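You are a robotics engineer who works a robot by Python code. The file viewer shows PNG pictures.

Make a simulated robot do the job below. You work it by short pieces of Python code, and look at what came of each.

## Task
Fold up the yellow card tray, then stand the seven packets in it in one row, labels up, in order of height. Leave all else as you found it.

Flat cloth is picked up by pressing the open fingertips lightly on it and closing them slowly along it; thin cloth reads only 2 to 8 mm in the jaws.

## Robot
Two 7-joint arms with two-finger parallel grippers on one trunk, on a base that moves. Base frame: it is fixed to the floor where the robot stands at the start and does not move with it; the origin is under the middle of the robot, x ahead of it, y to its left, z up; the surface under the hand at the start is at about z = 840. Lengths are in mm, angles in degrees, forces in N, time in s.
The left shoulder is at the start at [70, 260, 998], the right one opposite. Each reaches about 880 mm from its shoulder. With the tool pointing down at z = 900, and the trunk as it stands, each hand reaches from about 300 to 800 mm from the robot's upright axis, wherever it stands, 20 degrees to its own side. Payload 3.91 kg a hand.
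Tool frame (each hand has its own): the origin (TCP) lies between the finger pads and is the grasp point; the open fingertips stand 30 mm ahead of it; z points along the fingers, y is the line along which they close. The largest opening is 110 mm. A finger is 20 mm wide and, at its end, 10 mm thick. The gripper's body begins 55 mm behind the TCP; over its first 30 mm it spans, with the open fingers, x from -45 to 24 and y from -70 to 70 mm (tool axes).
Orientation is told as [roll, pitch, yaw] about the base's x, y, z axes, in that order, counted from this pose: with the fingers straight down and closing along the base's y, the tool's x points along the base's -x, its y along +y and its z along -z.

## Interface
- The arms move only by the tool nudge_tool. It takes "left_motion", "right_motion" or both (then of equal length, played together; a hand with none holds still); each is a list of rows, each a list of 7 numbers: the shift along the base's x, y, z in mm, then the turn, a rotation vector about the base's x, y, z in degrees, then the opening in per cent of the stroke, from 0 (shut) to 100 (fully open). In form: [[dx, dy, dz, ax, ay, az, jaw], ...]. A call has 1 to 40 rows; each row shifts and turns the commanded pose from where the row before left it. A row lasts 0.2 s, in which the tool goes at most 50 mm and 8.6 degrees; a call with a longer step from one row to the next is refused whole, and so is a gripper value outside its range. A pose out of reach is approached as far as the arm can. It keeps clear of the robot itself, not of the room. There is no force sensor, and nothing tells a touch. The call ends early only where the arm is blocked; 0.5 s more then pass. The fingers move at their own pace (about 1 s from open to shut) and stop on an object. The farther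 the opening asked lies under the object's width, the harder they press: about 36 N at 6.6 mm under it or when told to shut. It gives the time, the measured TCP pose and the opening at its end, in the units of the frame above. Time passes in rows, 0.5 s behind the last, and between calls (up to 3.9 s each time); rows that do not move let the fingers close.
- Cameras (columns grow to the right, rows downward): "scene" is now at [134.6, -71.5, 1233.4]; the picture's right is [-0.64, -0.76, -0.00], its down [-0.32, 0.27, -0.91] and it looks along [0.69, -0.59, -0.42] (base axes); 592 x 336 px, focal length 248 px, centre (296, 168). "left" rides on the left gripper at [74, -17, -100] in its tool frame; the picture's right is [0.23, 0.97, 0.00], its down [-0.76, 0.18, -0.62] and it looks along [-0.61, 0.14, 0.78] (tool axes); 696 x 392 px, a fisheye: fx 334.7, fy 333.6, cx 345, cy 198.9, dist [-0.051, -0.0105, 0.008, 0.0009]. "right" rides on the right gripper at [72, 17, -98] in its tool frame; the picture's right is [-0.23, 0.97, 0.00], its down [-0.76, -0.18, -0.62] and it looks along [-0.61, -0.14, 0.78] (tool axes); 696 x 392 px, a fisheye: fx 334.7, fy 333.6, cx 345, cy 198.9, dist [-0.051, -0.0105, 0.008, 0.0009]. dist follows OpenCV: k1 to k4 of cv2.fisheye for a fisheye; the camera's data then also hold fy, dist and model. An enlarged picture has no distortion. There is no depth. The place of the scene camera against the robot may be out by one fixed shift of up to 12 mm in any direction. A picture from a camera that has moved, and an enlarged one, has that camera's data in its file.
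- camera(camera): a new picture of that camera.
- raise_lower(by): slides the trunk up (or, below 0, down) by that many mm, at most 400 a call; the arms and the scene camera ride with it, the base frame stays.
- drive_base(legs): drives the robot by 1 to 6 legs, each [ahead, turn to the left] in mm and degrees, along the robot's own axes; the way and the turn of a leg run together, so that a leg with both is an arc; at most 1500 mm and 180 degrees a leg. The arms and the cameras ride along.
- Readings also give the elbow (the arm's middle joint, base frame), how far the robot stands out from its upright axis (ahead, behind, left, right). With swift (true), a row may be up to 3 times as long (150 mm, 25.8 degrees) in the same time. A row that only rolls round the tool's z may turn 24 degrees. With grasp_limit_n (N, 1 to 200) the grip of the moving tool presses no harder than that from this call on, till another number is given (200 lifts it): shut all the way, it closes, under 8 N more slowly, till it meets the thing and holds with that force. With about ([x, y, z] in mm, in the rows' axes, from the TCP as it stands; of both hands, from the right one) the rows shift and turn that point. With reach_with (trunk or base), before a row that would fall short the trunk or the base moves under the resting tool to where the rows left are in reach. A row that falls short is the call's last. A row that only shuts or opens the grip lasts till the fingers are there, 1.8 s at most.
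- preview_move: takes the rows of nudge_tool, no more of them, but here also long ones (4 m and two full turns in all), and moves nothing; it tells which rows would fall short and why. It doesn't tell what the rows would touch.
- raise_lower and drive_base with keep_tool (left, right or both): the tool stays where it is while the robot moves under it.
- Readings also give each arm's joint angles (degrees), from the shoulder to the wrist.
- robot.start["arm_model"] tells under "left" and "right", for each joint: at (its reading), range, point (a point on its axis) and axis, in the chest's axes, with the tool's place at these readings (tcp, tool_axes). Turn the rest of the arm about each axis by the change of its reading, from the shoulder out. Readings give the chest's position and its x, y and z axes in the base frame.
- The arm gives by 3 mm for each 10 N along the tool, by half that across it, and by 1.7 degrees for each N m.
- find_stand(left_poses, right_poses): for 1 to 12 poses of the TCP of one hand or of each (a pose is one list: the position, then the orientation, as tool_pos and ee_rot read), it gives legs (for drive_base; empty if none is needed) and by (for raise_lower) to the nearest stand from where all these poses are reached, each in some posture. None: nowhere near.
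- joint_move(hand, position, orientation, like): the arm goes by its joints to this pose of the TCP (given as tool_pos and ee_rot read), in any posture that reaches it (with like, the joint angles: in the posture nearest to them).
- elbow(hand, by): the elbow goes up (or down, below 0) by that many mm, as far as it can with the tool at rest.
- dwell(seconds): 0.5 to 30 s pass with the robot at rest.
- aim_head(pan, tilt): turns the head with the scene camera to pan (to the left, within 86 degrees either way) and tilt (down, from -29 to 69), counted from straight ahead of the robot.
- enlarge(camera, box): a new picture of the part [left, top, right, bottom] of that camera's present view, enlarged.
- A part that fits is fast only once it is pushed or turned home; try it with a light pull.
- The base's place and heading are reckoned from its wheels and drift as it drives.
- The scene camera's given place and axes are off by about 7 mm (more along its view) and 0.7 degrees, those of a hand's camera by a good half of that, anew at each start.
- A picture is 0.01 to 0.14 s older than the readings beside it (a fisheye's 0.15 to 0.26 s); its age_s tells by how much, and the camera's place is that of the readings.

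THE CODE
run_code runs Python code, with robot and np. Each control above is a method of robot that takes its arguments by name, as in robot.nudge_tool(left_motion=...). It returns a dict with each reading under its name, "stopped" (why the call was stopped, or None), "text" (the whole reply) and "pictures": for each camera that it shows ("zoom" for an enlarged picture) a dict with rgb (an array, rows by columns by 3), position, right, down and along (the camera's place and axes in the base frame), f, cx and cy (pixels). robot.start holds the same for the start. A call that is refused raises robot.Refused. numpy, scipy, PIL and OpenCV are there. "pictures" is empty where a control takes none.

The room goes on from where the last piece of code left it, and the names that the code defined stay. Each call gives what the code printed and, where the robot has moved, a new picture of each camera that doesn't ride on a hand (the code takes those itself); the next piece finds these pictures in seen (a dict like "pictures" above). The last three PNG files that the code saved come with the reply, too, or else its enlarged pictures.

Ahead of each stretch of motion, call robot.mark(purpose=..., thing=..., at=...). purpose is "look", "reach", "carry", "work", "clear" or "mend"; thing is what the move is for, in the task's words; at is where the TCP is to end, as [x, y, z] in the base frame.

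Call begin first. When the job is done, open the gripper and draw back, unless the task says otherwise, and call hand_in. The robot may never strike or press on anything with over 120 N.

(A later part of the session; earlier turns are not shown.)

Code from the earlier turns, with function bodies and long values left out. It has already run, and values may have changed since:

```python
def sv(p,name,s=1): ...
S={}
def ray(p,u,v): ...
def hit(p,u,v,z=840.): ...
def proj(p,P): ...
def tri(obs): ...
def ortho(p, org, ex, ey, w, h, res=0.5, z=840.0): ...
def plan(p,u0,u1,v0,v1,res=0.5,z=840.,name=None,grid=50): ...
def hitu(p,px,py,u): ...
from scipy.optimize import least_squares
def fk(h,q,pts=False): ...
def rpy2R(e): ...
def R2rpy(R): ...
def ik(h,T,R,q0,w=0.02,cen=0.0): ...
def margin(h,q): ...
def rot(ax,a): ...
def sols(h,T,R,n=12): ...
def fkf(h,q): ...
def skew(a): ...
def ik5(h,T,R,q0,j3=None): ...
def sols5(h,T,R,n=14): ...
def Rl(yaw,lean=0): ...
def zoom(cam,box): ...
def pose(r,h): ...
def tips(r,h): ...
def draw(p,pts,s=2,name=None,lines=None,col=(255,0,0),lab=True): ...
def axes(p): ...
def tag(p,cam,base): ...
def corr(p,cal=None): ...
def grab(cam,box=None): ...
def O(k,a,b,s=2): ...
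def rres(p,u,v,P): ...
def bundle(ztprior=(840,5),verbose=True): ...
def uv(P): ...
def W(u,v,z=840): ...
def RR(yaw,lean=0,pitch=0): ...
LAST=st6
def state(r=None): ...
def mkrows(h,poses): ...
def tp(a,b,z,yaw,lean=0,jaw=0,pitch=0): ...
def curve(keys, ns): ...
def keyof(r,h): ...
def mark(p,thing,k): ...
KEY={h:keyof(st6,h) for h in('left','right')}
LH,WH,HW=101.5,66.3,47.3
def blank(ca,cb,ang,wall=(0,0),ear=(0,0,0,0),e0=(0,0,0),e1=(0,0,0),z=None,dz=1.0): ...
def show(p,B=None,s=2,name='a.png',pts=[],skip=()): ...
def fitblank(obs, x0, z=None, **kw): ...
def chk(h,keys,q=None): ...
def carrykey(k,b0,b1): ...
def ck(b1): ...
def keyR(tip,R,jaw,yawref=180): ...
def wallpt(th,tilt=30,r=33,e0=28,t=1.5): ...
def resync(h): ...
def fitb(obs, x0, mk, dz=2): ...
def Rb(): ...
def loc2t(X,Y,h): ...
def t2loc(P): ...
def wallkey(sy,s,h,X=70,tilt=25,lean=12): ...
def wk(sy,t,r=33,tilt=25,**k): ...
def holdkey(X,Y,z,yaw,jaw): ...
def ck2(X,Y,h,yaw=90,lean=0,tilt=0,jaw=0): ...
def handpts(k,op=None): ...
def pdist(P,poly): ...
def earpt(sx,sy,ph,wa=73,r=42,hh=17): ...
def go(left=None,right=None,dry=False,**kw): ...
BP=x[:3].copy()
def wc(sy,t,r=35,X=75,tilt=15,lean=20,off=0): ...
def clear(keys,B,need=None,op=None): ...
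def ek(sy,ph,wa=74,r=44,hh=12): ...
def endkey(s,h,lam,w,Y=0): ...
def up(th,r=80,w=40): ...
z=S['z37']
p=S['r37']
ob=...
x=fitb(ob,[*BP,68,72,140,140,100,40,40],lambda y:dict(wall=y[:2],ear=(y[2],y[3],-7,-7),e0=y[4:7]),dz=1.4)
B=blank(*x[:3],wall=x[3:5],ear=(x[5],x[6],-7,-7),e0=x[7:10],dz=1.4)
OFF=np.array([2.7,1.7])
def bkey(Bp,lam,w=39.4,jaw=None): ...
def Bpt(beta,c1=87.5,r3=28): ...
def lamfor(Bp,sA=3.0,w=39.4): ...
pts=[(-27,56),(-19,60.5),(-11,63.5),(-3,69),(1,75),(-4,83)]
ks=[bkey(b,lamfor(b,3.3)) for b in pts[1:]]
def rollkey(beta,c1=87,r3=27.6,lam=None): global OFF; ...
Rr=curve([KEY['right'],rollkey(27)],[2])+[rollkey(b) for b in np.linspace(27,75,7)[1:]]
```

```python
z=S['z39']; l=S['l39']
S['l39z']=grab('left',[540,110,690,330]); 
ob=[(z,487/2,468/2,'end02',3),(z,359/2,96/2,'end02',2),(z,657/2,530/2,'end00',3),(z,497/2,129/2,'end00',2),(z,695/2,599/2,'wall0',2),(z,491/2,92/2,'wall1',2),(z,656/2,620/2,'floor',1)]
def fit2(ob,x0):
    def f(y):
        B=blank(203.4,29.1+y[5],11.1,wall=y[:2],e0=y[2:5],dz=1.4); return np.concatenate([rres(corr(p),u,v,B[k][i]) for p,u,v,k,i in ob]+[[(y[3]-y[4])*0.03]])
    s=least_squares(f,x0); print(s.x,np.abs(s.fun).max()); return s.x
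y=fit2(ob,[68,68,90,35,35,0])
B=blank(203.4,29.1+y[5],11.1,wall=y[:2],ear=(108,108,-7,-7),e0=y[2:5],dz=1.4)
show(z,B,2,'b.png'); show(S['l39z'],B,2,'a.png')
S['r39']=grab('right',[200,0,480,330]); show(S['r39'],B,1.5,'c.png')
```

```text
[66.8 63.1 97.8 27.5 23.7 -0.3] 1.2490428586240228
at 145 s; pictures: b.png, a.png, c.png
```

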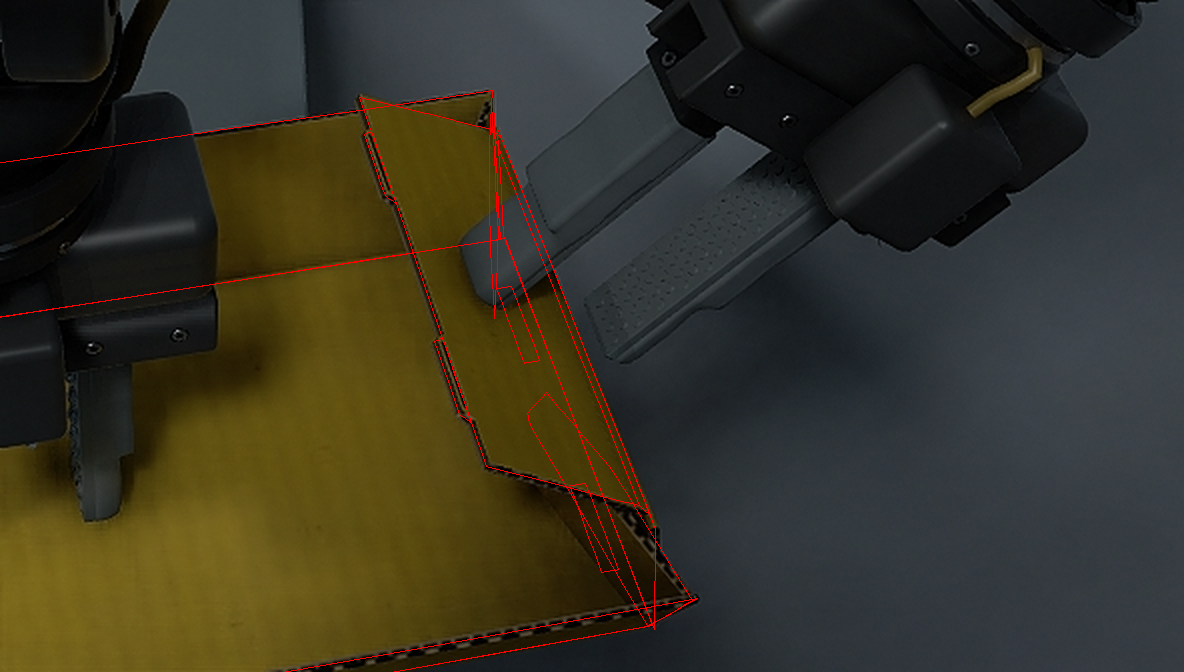

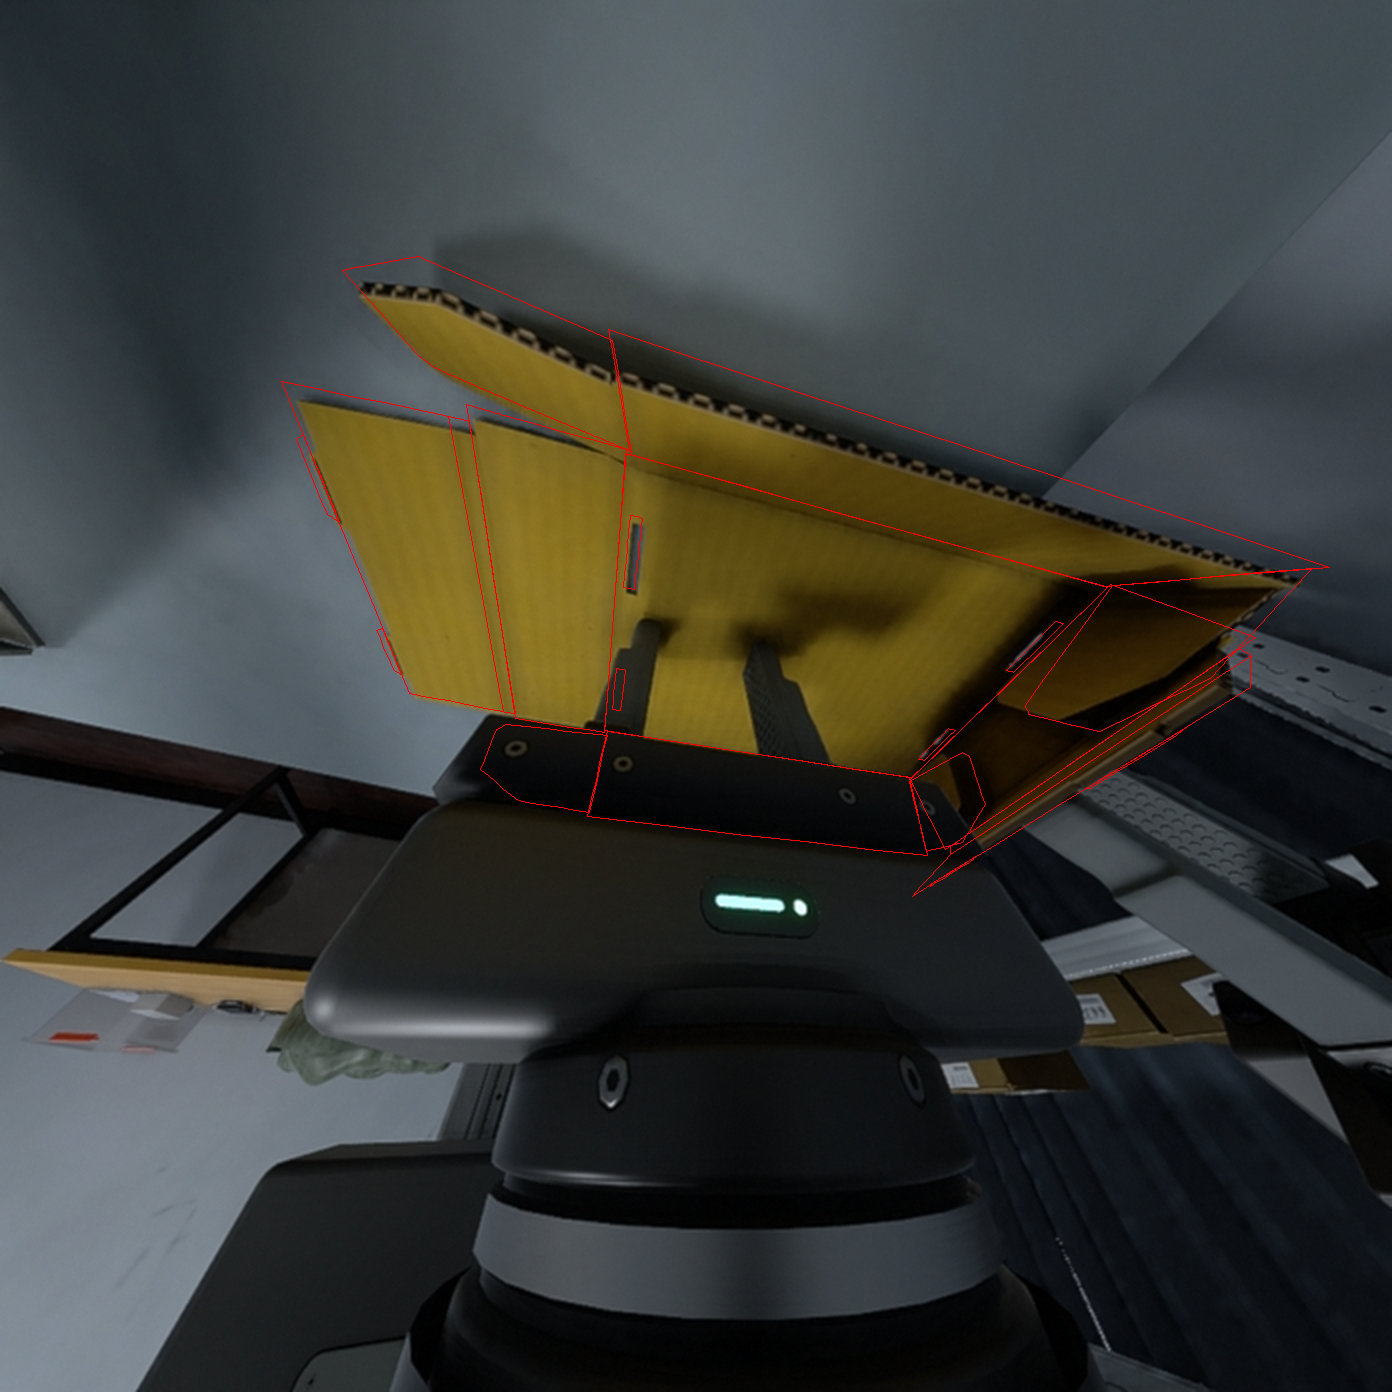

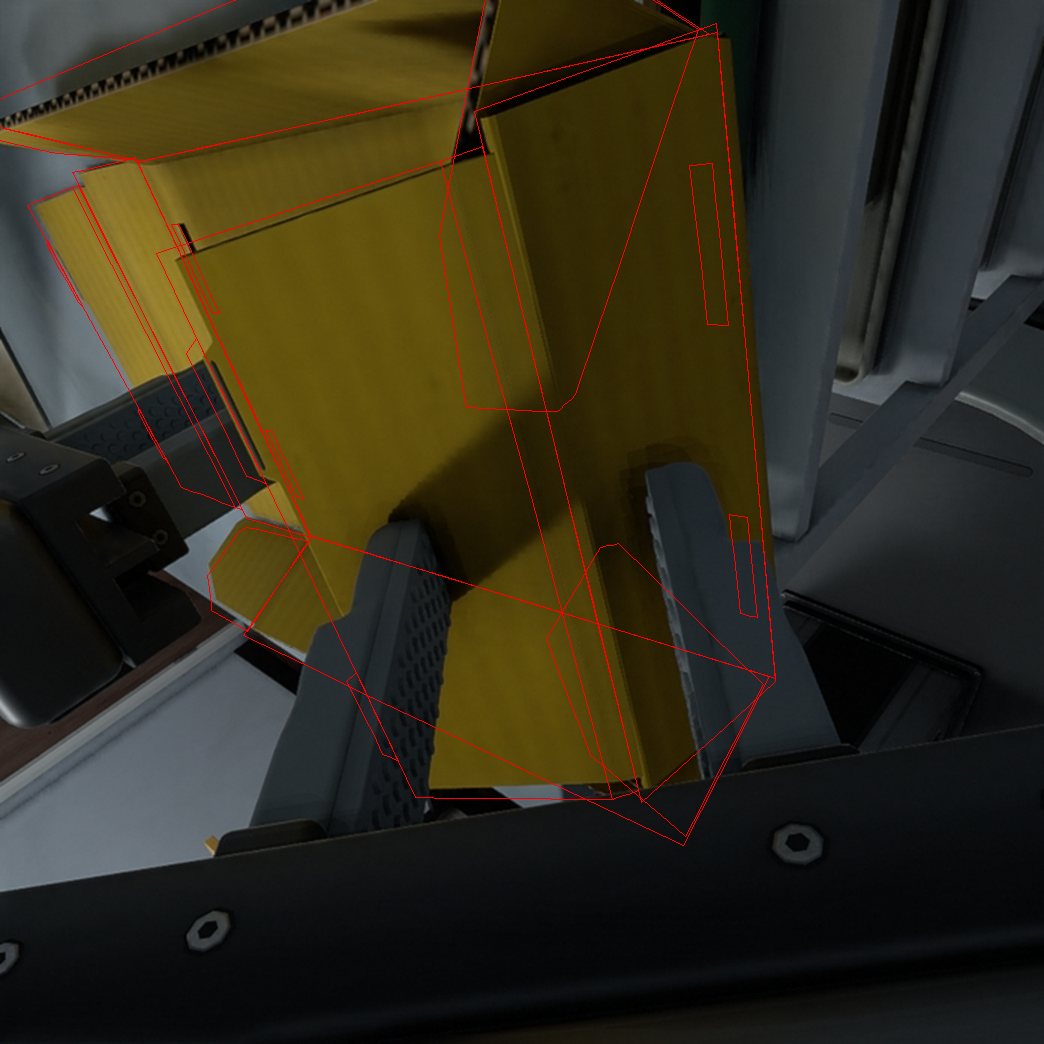

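```python
b=Bpt(88,86.5,20.5); print(b)
OFF=np.array([3.0,2.4])
ks=[bkey((-24,61.5),lamfor((-24,61.5),3.6)),bkey(b,lamfor(b,4))]
mark('work','yellow card tray',ks[-1])
r=go(right=curve([KEY['right']]+ks,[2,3])); state()
for i,t in enumerate(tips(LAST,'right')): print(i,t2loc(uv(t))-[LH,0,0])
S['z40']=grab('scene',[300,165,380,235]); show(S['z40'],None,2,'b.png',tips(LAST,'right'))
S['l40']=grab('left'); show(S['l40'],None,2,'c.png')
```

```text
[-21.2  56.9]
left: tip [192.5  89.1 842. ] yaw/pitch/lean [-169.2   -0.2    0. ] err [-0.7  1.6  8.5] rerr [ 0.  -0.2  0.1] open 43.4 q [104, -2, -124, 92, -55, 13, 13] elbow [ 126.  281. 1262.]
right: tip [224.  -60.3 885.7] yaw/pitch/lean [-172.9    8.6   50.2] err [ 3.4 -2.5  4.2] rerr [0.4 0.1 0.4] open 40.4 q [94, 38, -121, 92, -20, 36, -32] elbow [  80. -414. 1190.]
t 146.5 chest [-315.7   50.7 1183.7] stopped None
0 [-21.4  -7.4  59.3]
1 [-21.5  12.6  59.3]
2 [ 4.2 -7.2 28.1]
3 [ 4.1 12.8 28.1]
at 147 s; pictures: scene, b.png, c.png
```

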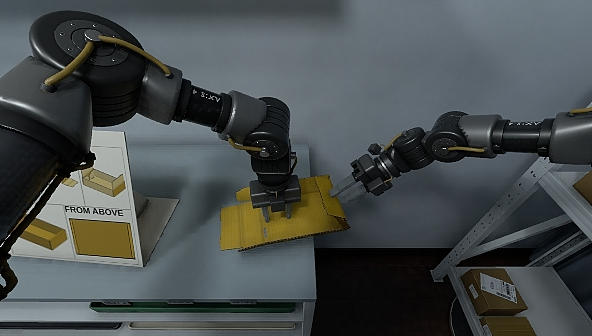

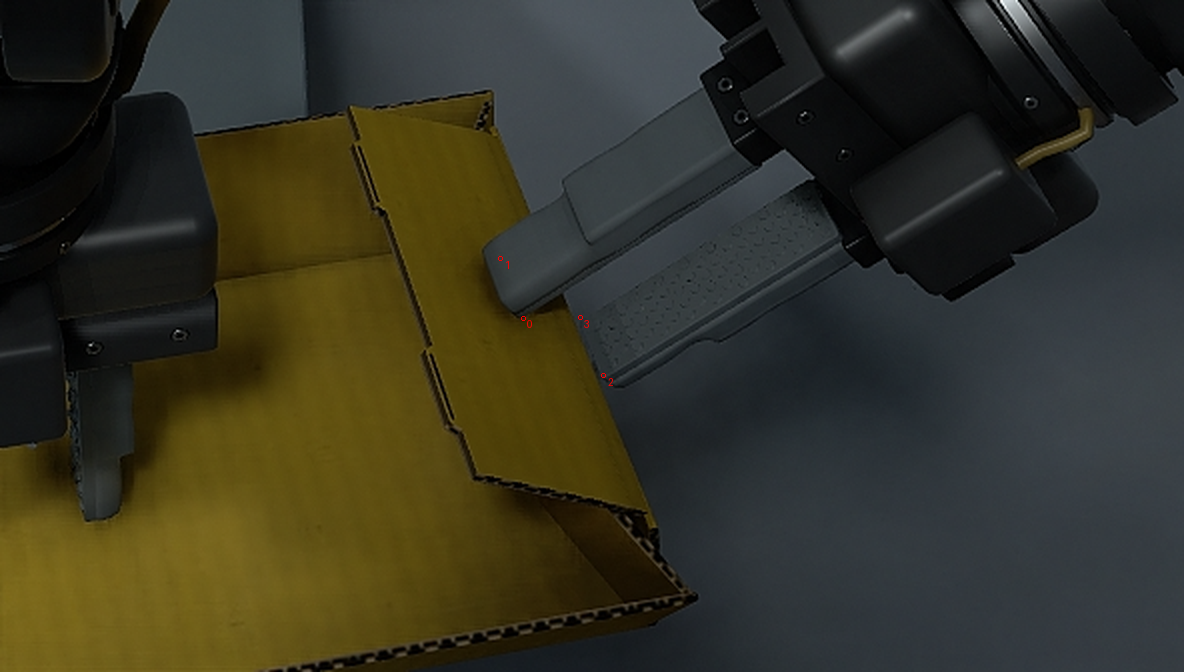

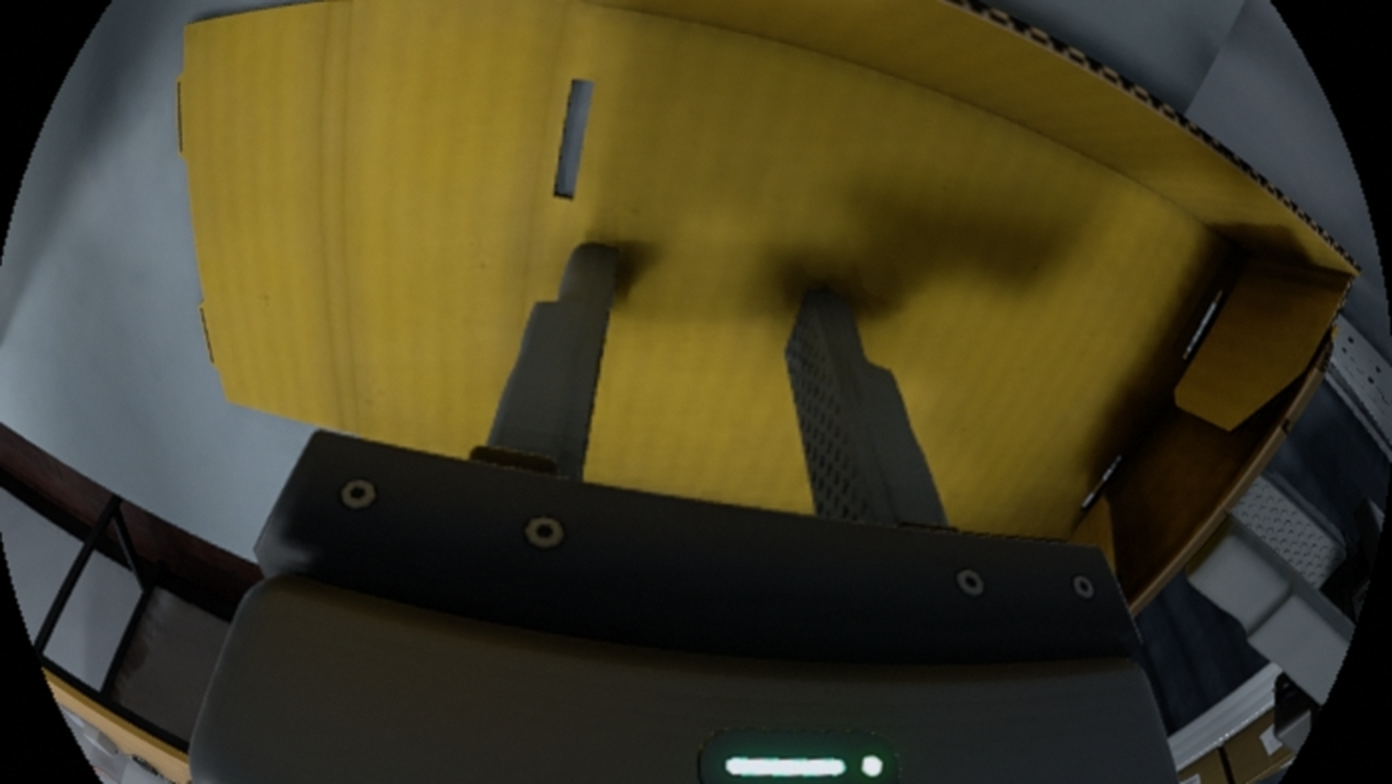

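```python
def bk(Bp,w,sA=3.0,off=(2.6,1.5),lam=None):
    lam=np.degrees(np.arccos(np.clip((sA-Bp[0])/w,-1,1))) if lam is None else lam
    a=np.radians(lam); A=np.array(Bp)-off-w*np.array([-np.cos(a),np.sin(a)])
    return endkey(A[0],A[1],lam,w)
def rk(beta,r3,w,c1=87.5,**k): return bk(Bpt(beta,c1,r3),w,**k)
mark('mend','yellow card tray',bk((-10,95),58))
Rr=curve([KEY['right'],bk((-9,68),40),bk((-3,80),49),bk((-10,95),58,off=(2.2,-0.5))],[4,3,3])
r=go(right=Rr); state()
for i,t in enumerate(tips(LAST,'right')): print(i,t2loc(uv(t))-[LH,0,0])
S['z41']=grab('scene',[300,165,380,235]); show(S['z41'],None,2,'b.png',tips(LAST,'right'))
S['l41']=grab('left'); show(S['l41'],None,2,'c.png')
```

```text
left: tip [193.1  87.5 842.1] yaw/pitch/lean [-169.2   -0.1    0.1] err [-0.1  0.   8.6] rerr [ 0.1 -0.1  0.1] open 43.4 q [104, -1, -124, 92, -55, 13, 13] elbow [ 125.  279. 1260.]
right: tip [222.3 -65.9 908.7] yaw/pitch/lean [-177.4   10.6   76.9] err [ 0.4 -2.2 -0.6] rerr [ 0.1 -0.1  0.2] open 58.6 q [77, 43, -108, 83, -5, 55, -31] elbow [  51. -440. 1110.]
t 149.5 chest [-315.    50.3 1183.7] stopped None
0 [-10.  -10.1  95.2]
1 [-10.    9.9  95.3]
2 [  3.1 -10.   38.1]
3 [ 3.  10.  38.2]
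at 150 s; pictures: scene, b.png, c.png
```

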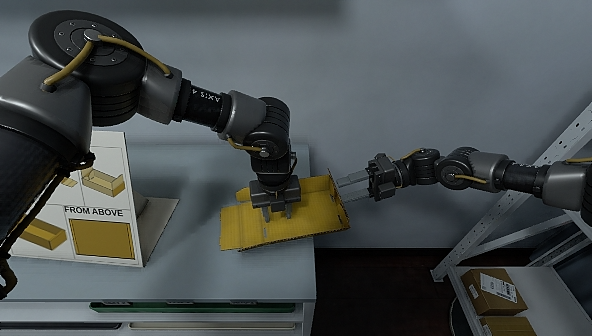

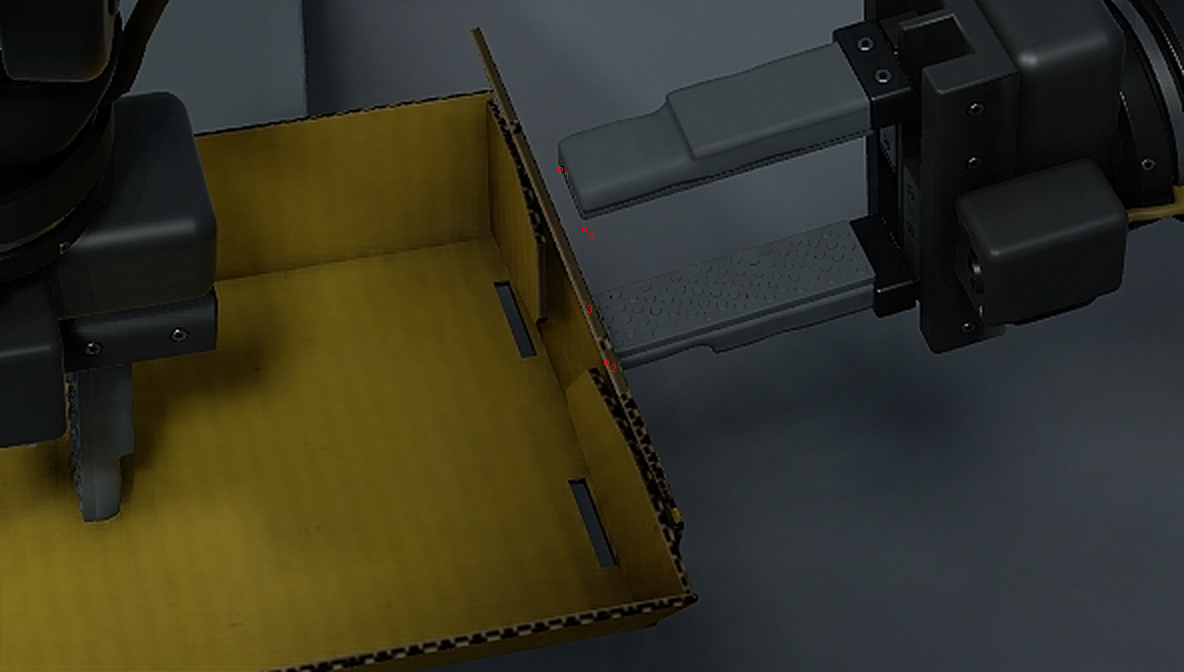

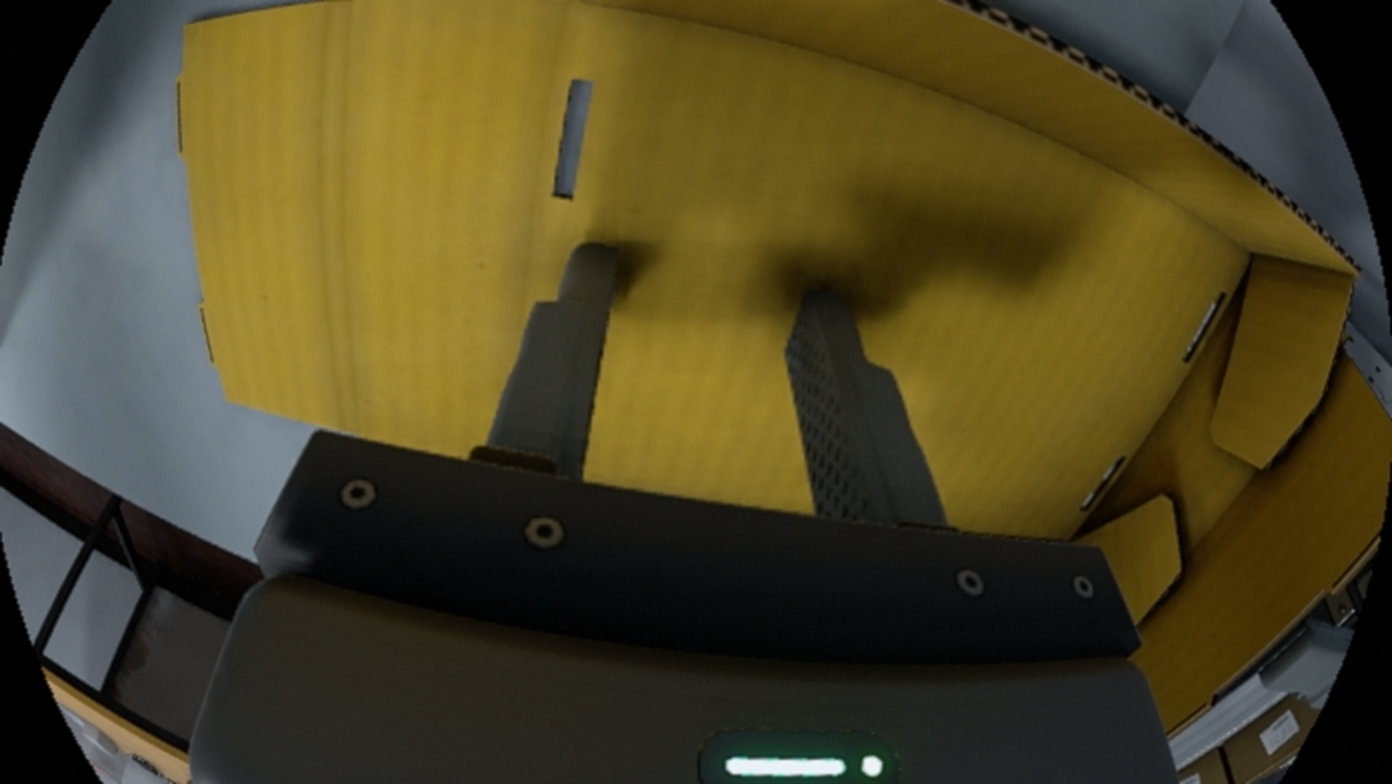

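```python
mark('work','yellow card tray',rk(88,37,58))
Rr=curve([KEY['right'],rk(30,42,58,off=(2.3,0))],[2])+[rk(b,r3,58,off=(2.7,o)) for b,r3,o in zip(np.linspace(30,88,8)[1:],np.linspace(42,37,8)[1:],np.linspace(0.5,2.5,7))]
r=go(right=Rr); state()
for i,t in enumerate(tips(LAST,'right')): print(i,t2loc(uv(t))-[LH,0,0])
S['z42']=grab('scene',[300,165,380,235]); show(S['z42'],None,2,'b.png',tips(LAST,'right'))
S['l42']=grab('left'); show(S['l42'],None,2,'c.png')
```

```text
left: tip [193.1  87.5 842.1] yaw/pitch/lean [-169.2   -0.2    0. ] err [-0.2  0.   8.6] rerr [ 0.  -0.2  0.1] open 43.4 q [104, -2, -124, 92, -55, 13, 13] elbow [ 123.  280. 1260.]
right: tip [220.6 -50.3 881.8] yaw/pitch/lean [-172.     7.4   44.1] err [ 1.4 -1.4  4.5] rerr [ 0.5 -0.2  0.2] open 59.4 q [97, 35, -123, 94, -23, 30, -30] elbow [  89. -396. 1210.]
t 151.7 chest [-314.9   51.  1185.7] stopped None
0 [-40.2  -9.   60.6]
1 [-40.2  11.   60.7]
2 [ 2.1 -8.6 18.9]
3 [ 2.1 11.4 19. ]
at 152 s; pictures: scene, b.png, c.png
```

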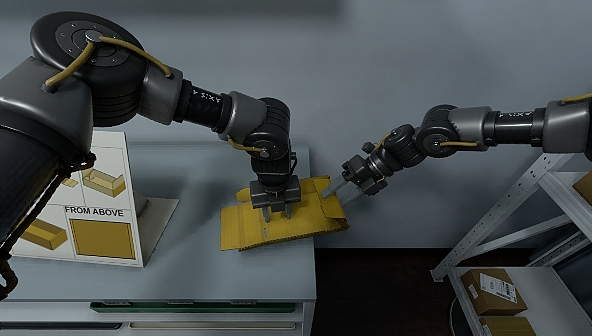

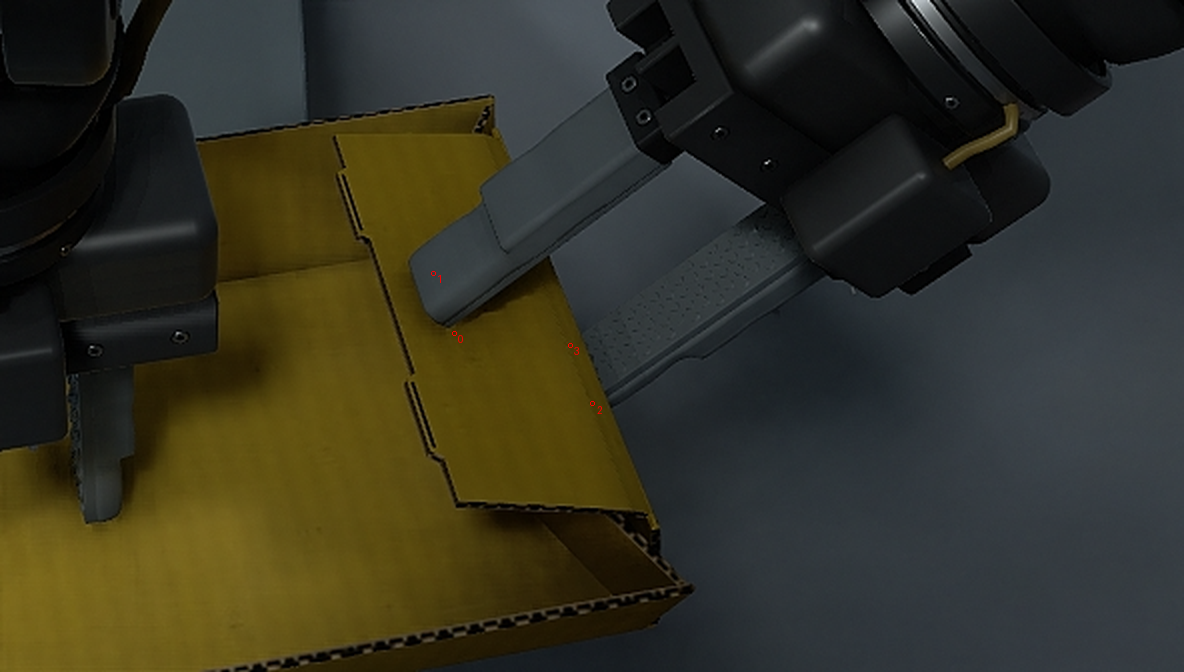

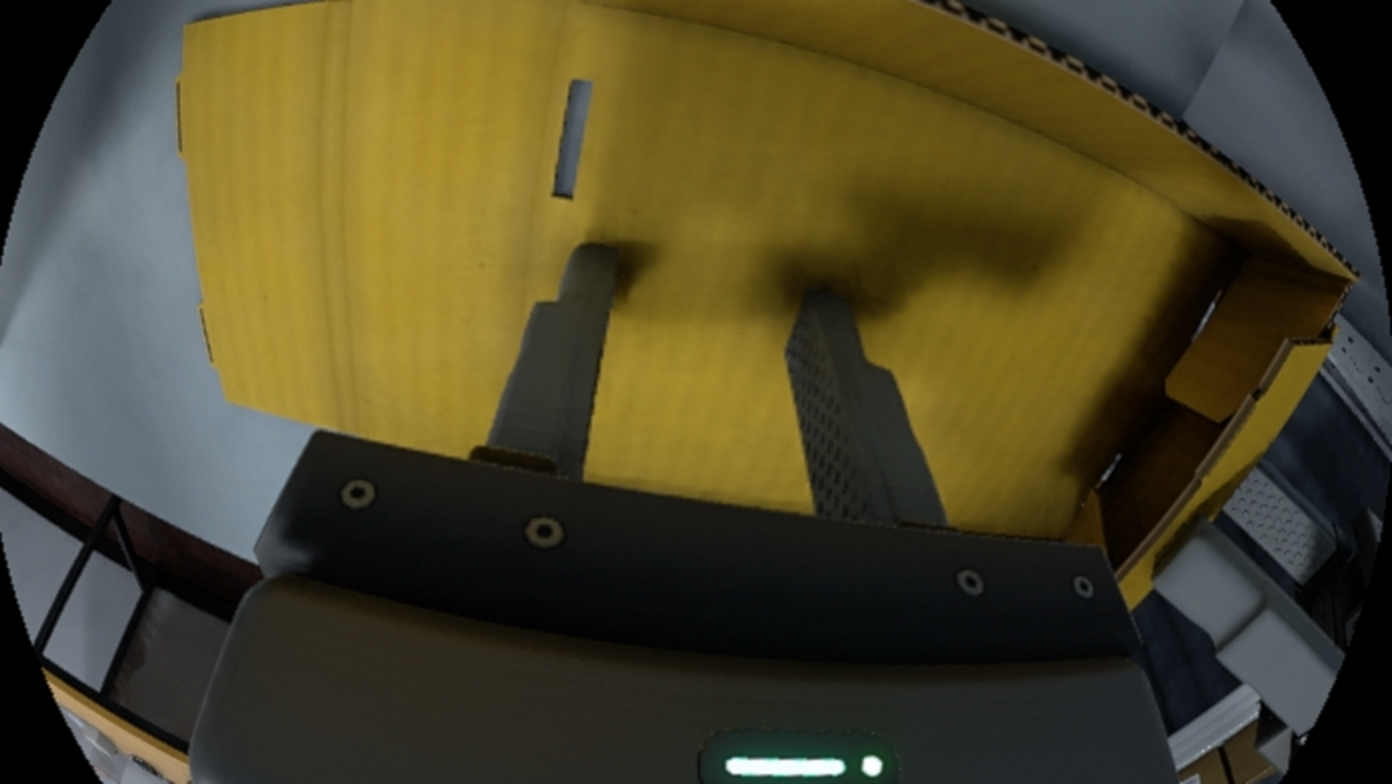

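```python
mark('work','yellow card tray',bk((-35,44),46))
Rr=curve([KEY['right'],bk((-37.5,52),52,off=(2,4.5)),bk((-35,44),46,off=(2,4.5))],[2,2])
r=go(right=Rr); state()
for i,t in enumerate(tips(LAST,'right')): print(i,t2loc(uv(t))-[LH,0,0])
S['z43']=grab('scene',[300,165,380,235]); show(S['z43'],None,2,'b.png',tips(LAST,'right'))
S['l43']=grab('left'); show(S['l43'],None,2,'c.png')
```

```text
left: tip [193.   87.5 842.1] yaw/pitch/lean [-169.2   -0.3    0.1] err [-0.3  0.1  8.6] rerr [ 0.1 -0.3  0.1] open 43.4 q [104, -2, -124, 91, -55, 13, 13] elbow [ 126.  280. 1258.]
right: tip [220.8 -50.7 882.1] yaw/pitch/lean [-170.7    6.1   35.9] err [ 1.2  0.  13. ] rerr [ 2.1 -0.2  0.4] open 48.7 q [101, 31, -124, 96, -28, 26, -27] elbow [  96. -377. 1232.]
t 152.9 chest [-317.2   51.5 1186.1] stopped None
0 [-38.2  -9.   54.4]
1 [-38.4  11.   54.6]
2 [ 1.  -8.4 25.6]
3 [ 0.9 11.6 25.8]
at 153 s; pictures: scene, b.png, c.png
```

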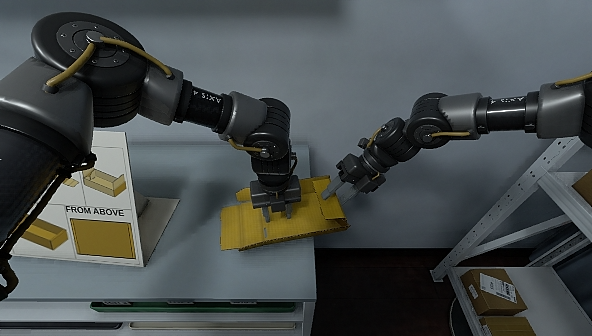

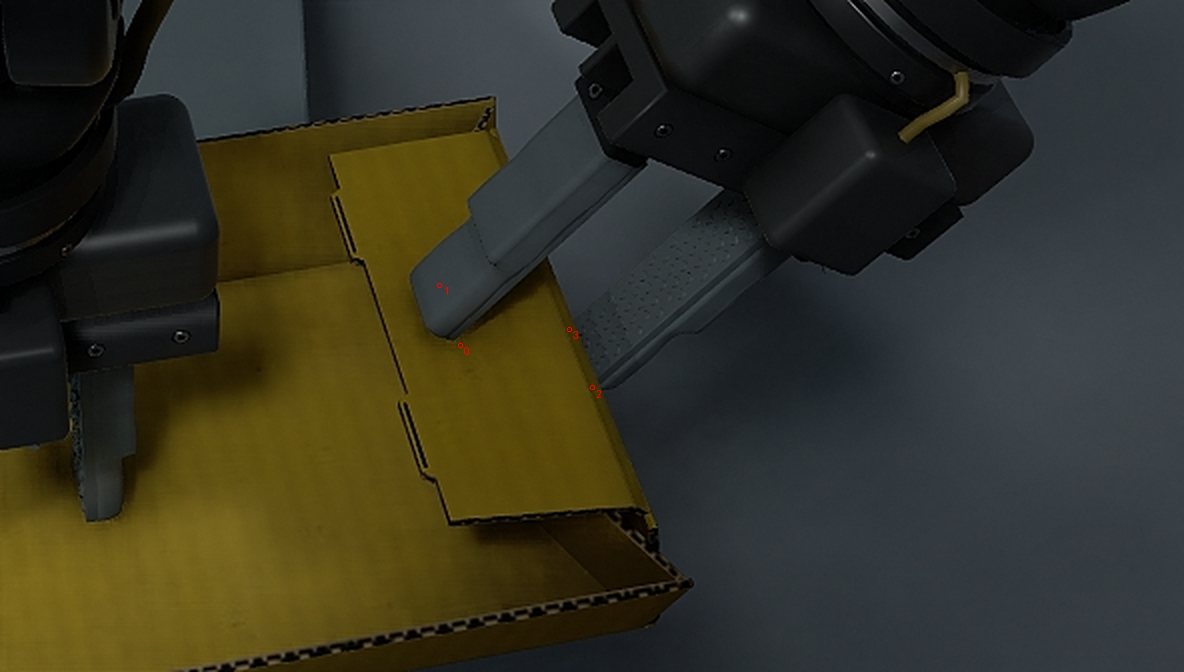

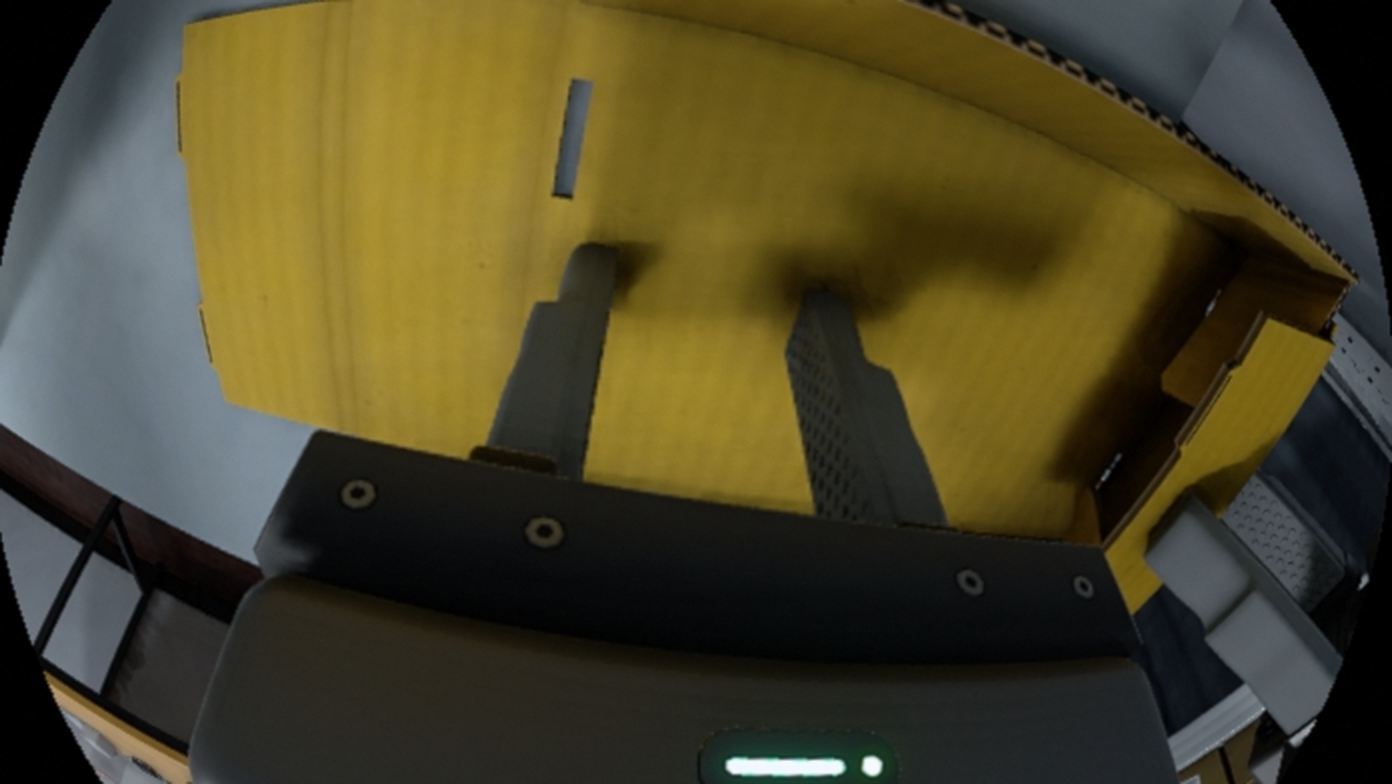

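```python
mark('mend','yellow card tray',endkey(42,25,85,58))
Rr=curve([KEY['right'],bk((-37,60),53),bk((-28,80),58),bk((-8,95),58,sA=6),endkey(42,25,85,58)],[3,3,4,4])
r=go(right=Rr); state()
S['z44']=grab('scene',[210,150,390,270]); show(S['z44'],blank(203.4,28.8,11.1,wall=(68,68),ear=(85,85,-7,-7),e0=(51,20,20),dz=1.4),2,'b.png',tips(LAST,'right'))
S['l44']=grab('left'); show(S['l44'],None,2,'c.png')
```

```text
left: tip [193.2  87.4 842.1] yaw/pitch/lean [-169.2   -0.1    0. ] err [-0.1 -0.   8.6] rerr [ 0.  -0.1  0.1] open 43.7 q [104, -2, -124, 92, -55, 13, 13] elbow [ 125.  280. 1262.]
right: tip [ 231.3 -109.6  897.4] yaw/pitch/lean [-179.1   10.7   84.9] err [ 0.9 -1.6  1.5] rerr [ 0. -0. -0.] open 57.9 q [69, 44, -103, 73, 0, 68, -30] elbow [  34. -449. 1073.]
t 156.0 chest [-313.9   50.3 1186. ] stopped None
at 156 s; pictures: scene, b.png, c.png
```

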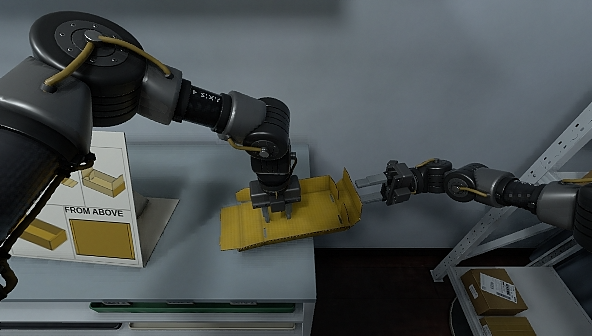

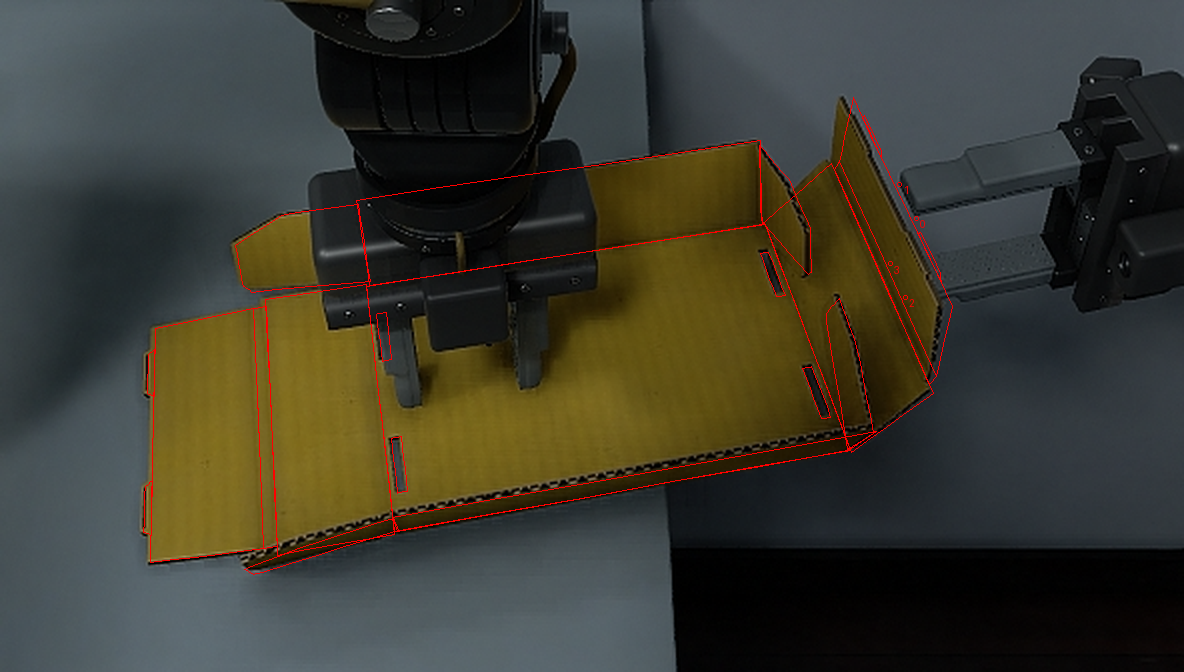

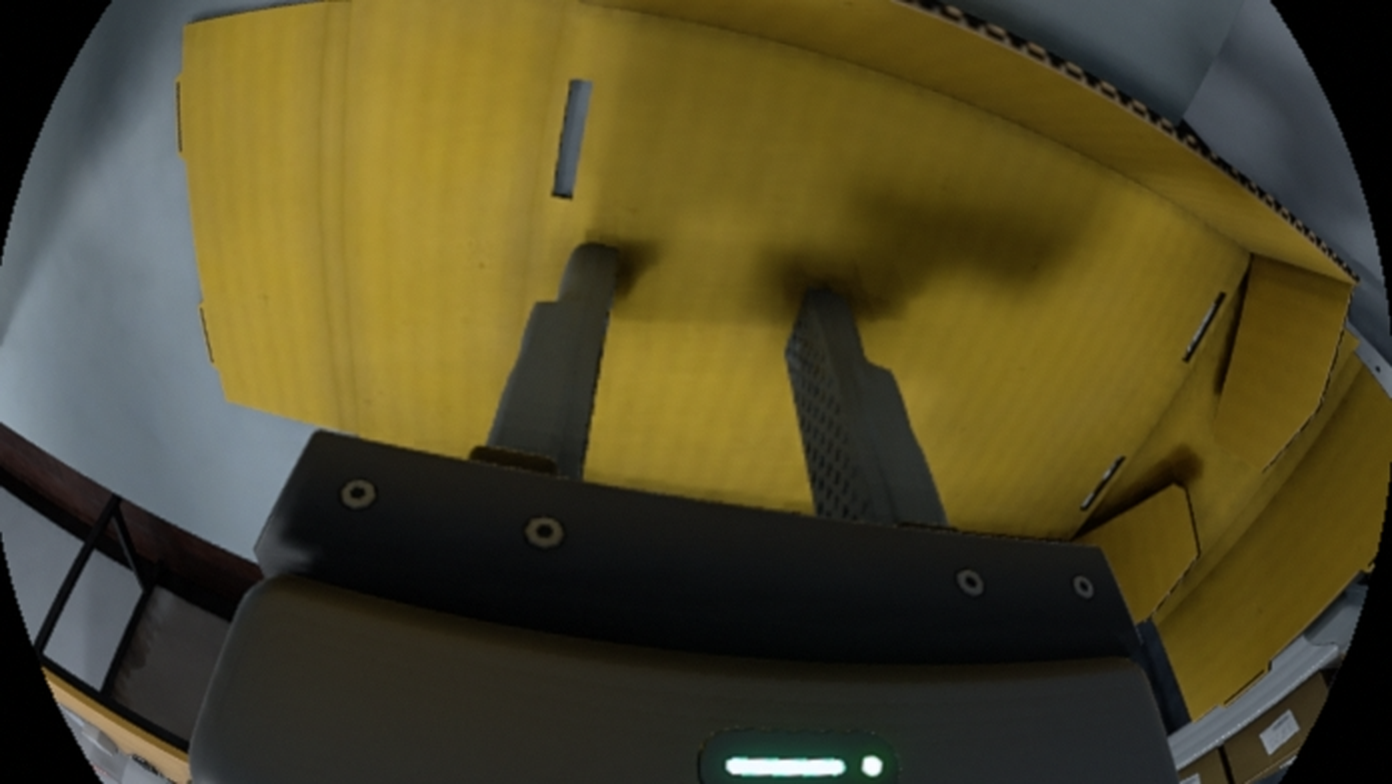

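```python
BP=np.array([203.4,28.8,11.1])
B=blank(*BP,wall=(68,69),ear=(85,85,-7,-7),e0=(51,22,22),dz=1.4)
mark('reach','yellow card tray',holdkey(-30,75,848,270,40))
L=curve([KEY['left'],holdkey(-55,5,885,186,40),holdkey(-40,45,905,232,40),holdkey(-30,75,898,270,40),holdkey(-30,75,848,270,40)],[4,7,7,5])
clear(L[2:],B,4)
r=go(left=L); state()
S['l45']=grab('left'); show(S['l45'],None,1.5,'c.png')
mark('work','yellow card tray',holdkey(-30,66.3,834,270,0))
L=[holdkey(-30,y,z,270,j) for y,z,j in[(75,848,30),(75,847,21),(72.5,847,16),(69.5,846,10),(67,846,5),(66.3,846,0),(66.3,846,0),(66.3,845,0)]]
r=go(left=L); state()
if r['left_opening']<6:
    r=go(left=curve([KEY['left'],holdkey(-30,66.3,834,270,0)],[4])); state()
S['z45']=grab('scene',[210,150,390,270]); show(S['z45'],blank(*BP,wall=(68,90),ear=(85,88,-7,-7),e0=(51,22,22),dz=1.4),2,'b.png',tips(LAST,'left'))
```

```text
floor:35 floor:43 floor:48 wall1:52 wall1:45 wall1:36 wall1:29 wall1:23 wall1:20 wall1:19 wall1:18 wall1:17 wall1:17 wall1:18 wall1:18 wall1:18 wall1:16 wall1:14 wall1:14 wall1:14 floor:6
left: tip [271.3  73.2 847.6] yaw/pitch/lean [-78.9   0.2  -0.1] err [ 0.1  0.6 -0.4] rerr [-0.1  0.2  0. ] open 43.7 q [97, -6, -118, 64, -67, 18, 83] elbow [ 127.  251. 1217.]
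right: tip [ 231.2 -110.4  896.1] yaw/pitch/lean [-179.2   10.7   84.9] err [ 0.8 -2.4  0.2] rerr [-0.   0.1 -0. ] open 57.9 q [69, 44, -103, 73, 0, 68, -31] elbow [  36. -446. 1076.]
t 161.2 chest [-312.5   51.  1186.4] stopped None
left: tip [261.4  72.3 845.1] yaw/pitch/lean [-78.9   0.4  -0.1] err [-1.1  1.4  0.1] rerr [-0.1  0.4  0. ] open 1.9 q [97, -5, -116, 67, -67, 17, 84] elbow [ 127.  255. 1215.]
right: tip [ 231.1 -110.3  896.1] yaw/pitch/lean [-179.2   10.7   84.9] err [ 0.8 -2.3  0.2] rerr [-0.   0.1 -0. ] open 57.9 q [69, 44, -103, 73, 0, 68, -31] elbow [  36. -446. 1076.]
t 163.8 chest [-312.6   51.1 1186.4] stopped None
left: tip [261.4  72.3 845. ] yaw/pitch/lean [-78.8  -0.1   0. ] err [-1.3  1.3 11. ] rerr [ 0.  -0.1  0.1] open 1.9 q [96, -6, -117, 66, -67, 17, 84] elbow [ 125.  252. 1216.]
right: tip [ 230.1 -108.3  896.8] yaw/pitch/lean [-179.    10.7   84.8] err [-0.3 -0.3  1. ] rerr [-0.1 -0.  -0. ] open 57.9 q [69, 44, -103, 73, 0, 68, -31] elbow [  36. -446. 1076.]
t 164.7 chest [-316.    50.8 1187.6] stopped None
at 165 s; pictures: scene, c.png, b.png
```

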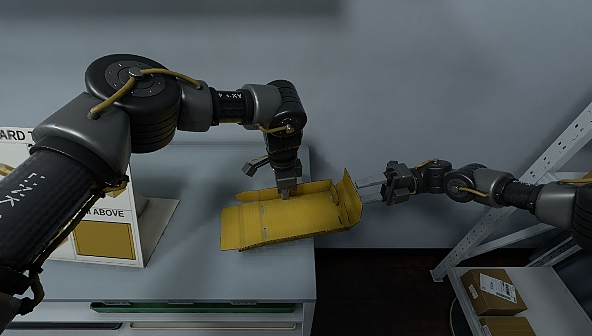

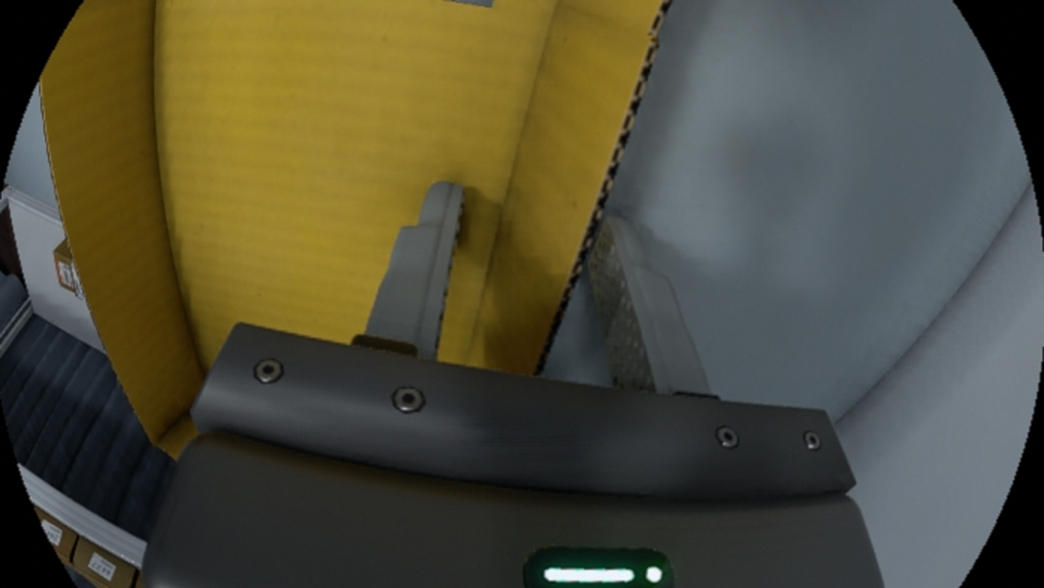

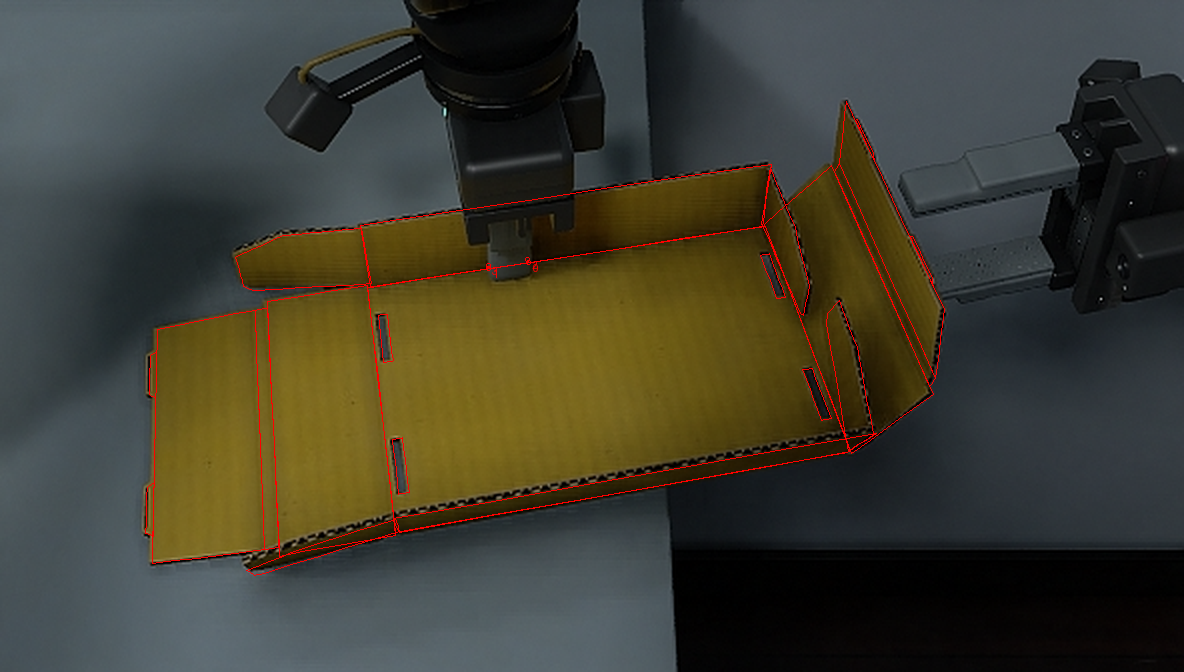

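```python
BP=np.array([203.7,29.2,11.1]); YW=20
_endkey=endkey
def endkey(s,h,lam,w,Y=None): return _endkey(s,h,lam,w,YW if Y is None else Y)
kl=KEY['left'].copy(); kl[2]=836
mark('work','yellow card tray',rk(85,37,58,c1=90,sA=2))
Rr=curve([KEY['right'],endkey(24,26,84,58),endkey(11,33,78,58),bk((-20,91),58,sA=2,off=(2.2,0))],[3,2,3])+[rk(b,r3,58,c1=90,sA=2,off=(2.2,o)) for b,r3,o in zip(np.linspace(45,85,6),np.linspace(41,37,6),np.linspace(0.5,3,6))]
go(left=[kl],right=Rr+curve([Rr[-1],rk(120,34,38,c1=90),rk(150,33,26,c1=90),endkey(0,14,0,9)],[4,3,3]),dry=True)
r=go(left=[kl],right=Rr); state()
for i,t in enumerate(tips(LAST,'right')): print(i,t2loc(uv(t))-[LH,0,0])
S['z46']=grab('scene',[300,165,380,235]); show(S['z46'],None,2,'b.png',tips(LAST,'right'))
S['r46']=grab('right',[200,0,480,330]); show(S['r46'],None,1.5,'c.png')
```

```text
left rows 24 max step 2.0 max turn 0.0
right rows 24 max step 11.0 max turn 16.0
every row is in reach
right rows 14 max step 11.0 max turn 11.5
Traceback (most recent call last):
  File "code63", line 8, in <module>
    r=go(left=[kl],right=Rr); state()
  File "code44", line 12, in go
    r=_go(left,right,**kw)
  File "code19", line 44, in go
    r=robot.nudge_tool(**{h+'_motion':rows[h][i:i+40] for h in rows},**kw); LAST=r
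Refused: row 9 steps farther than a row can; nothing moved
at 165 s; pictures: scene
```

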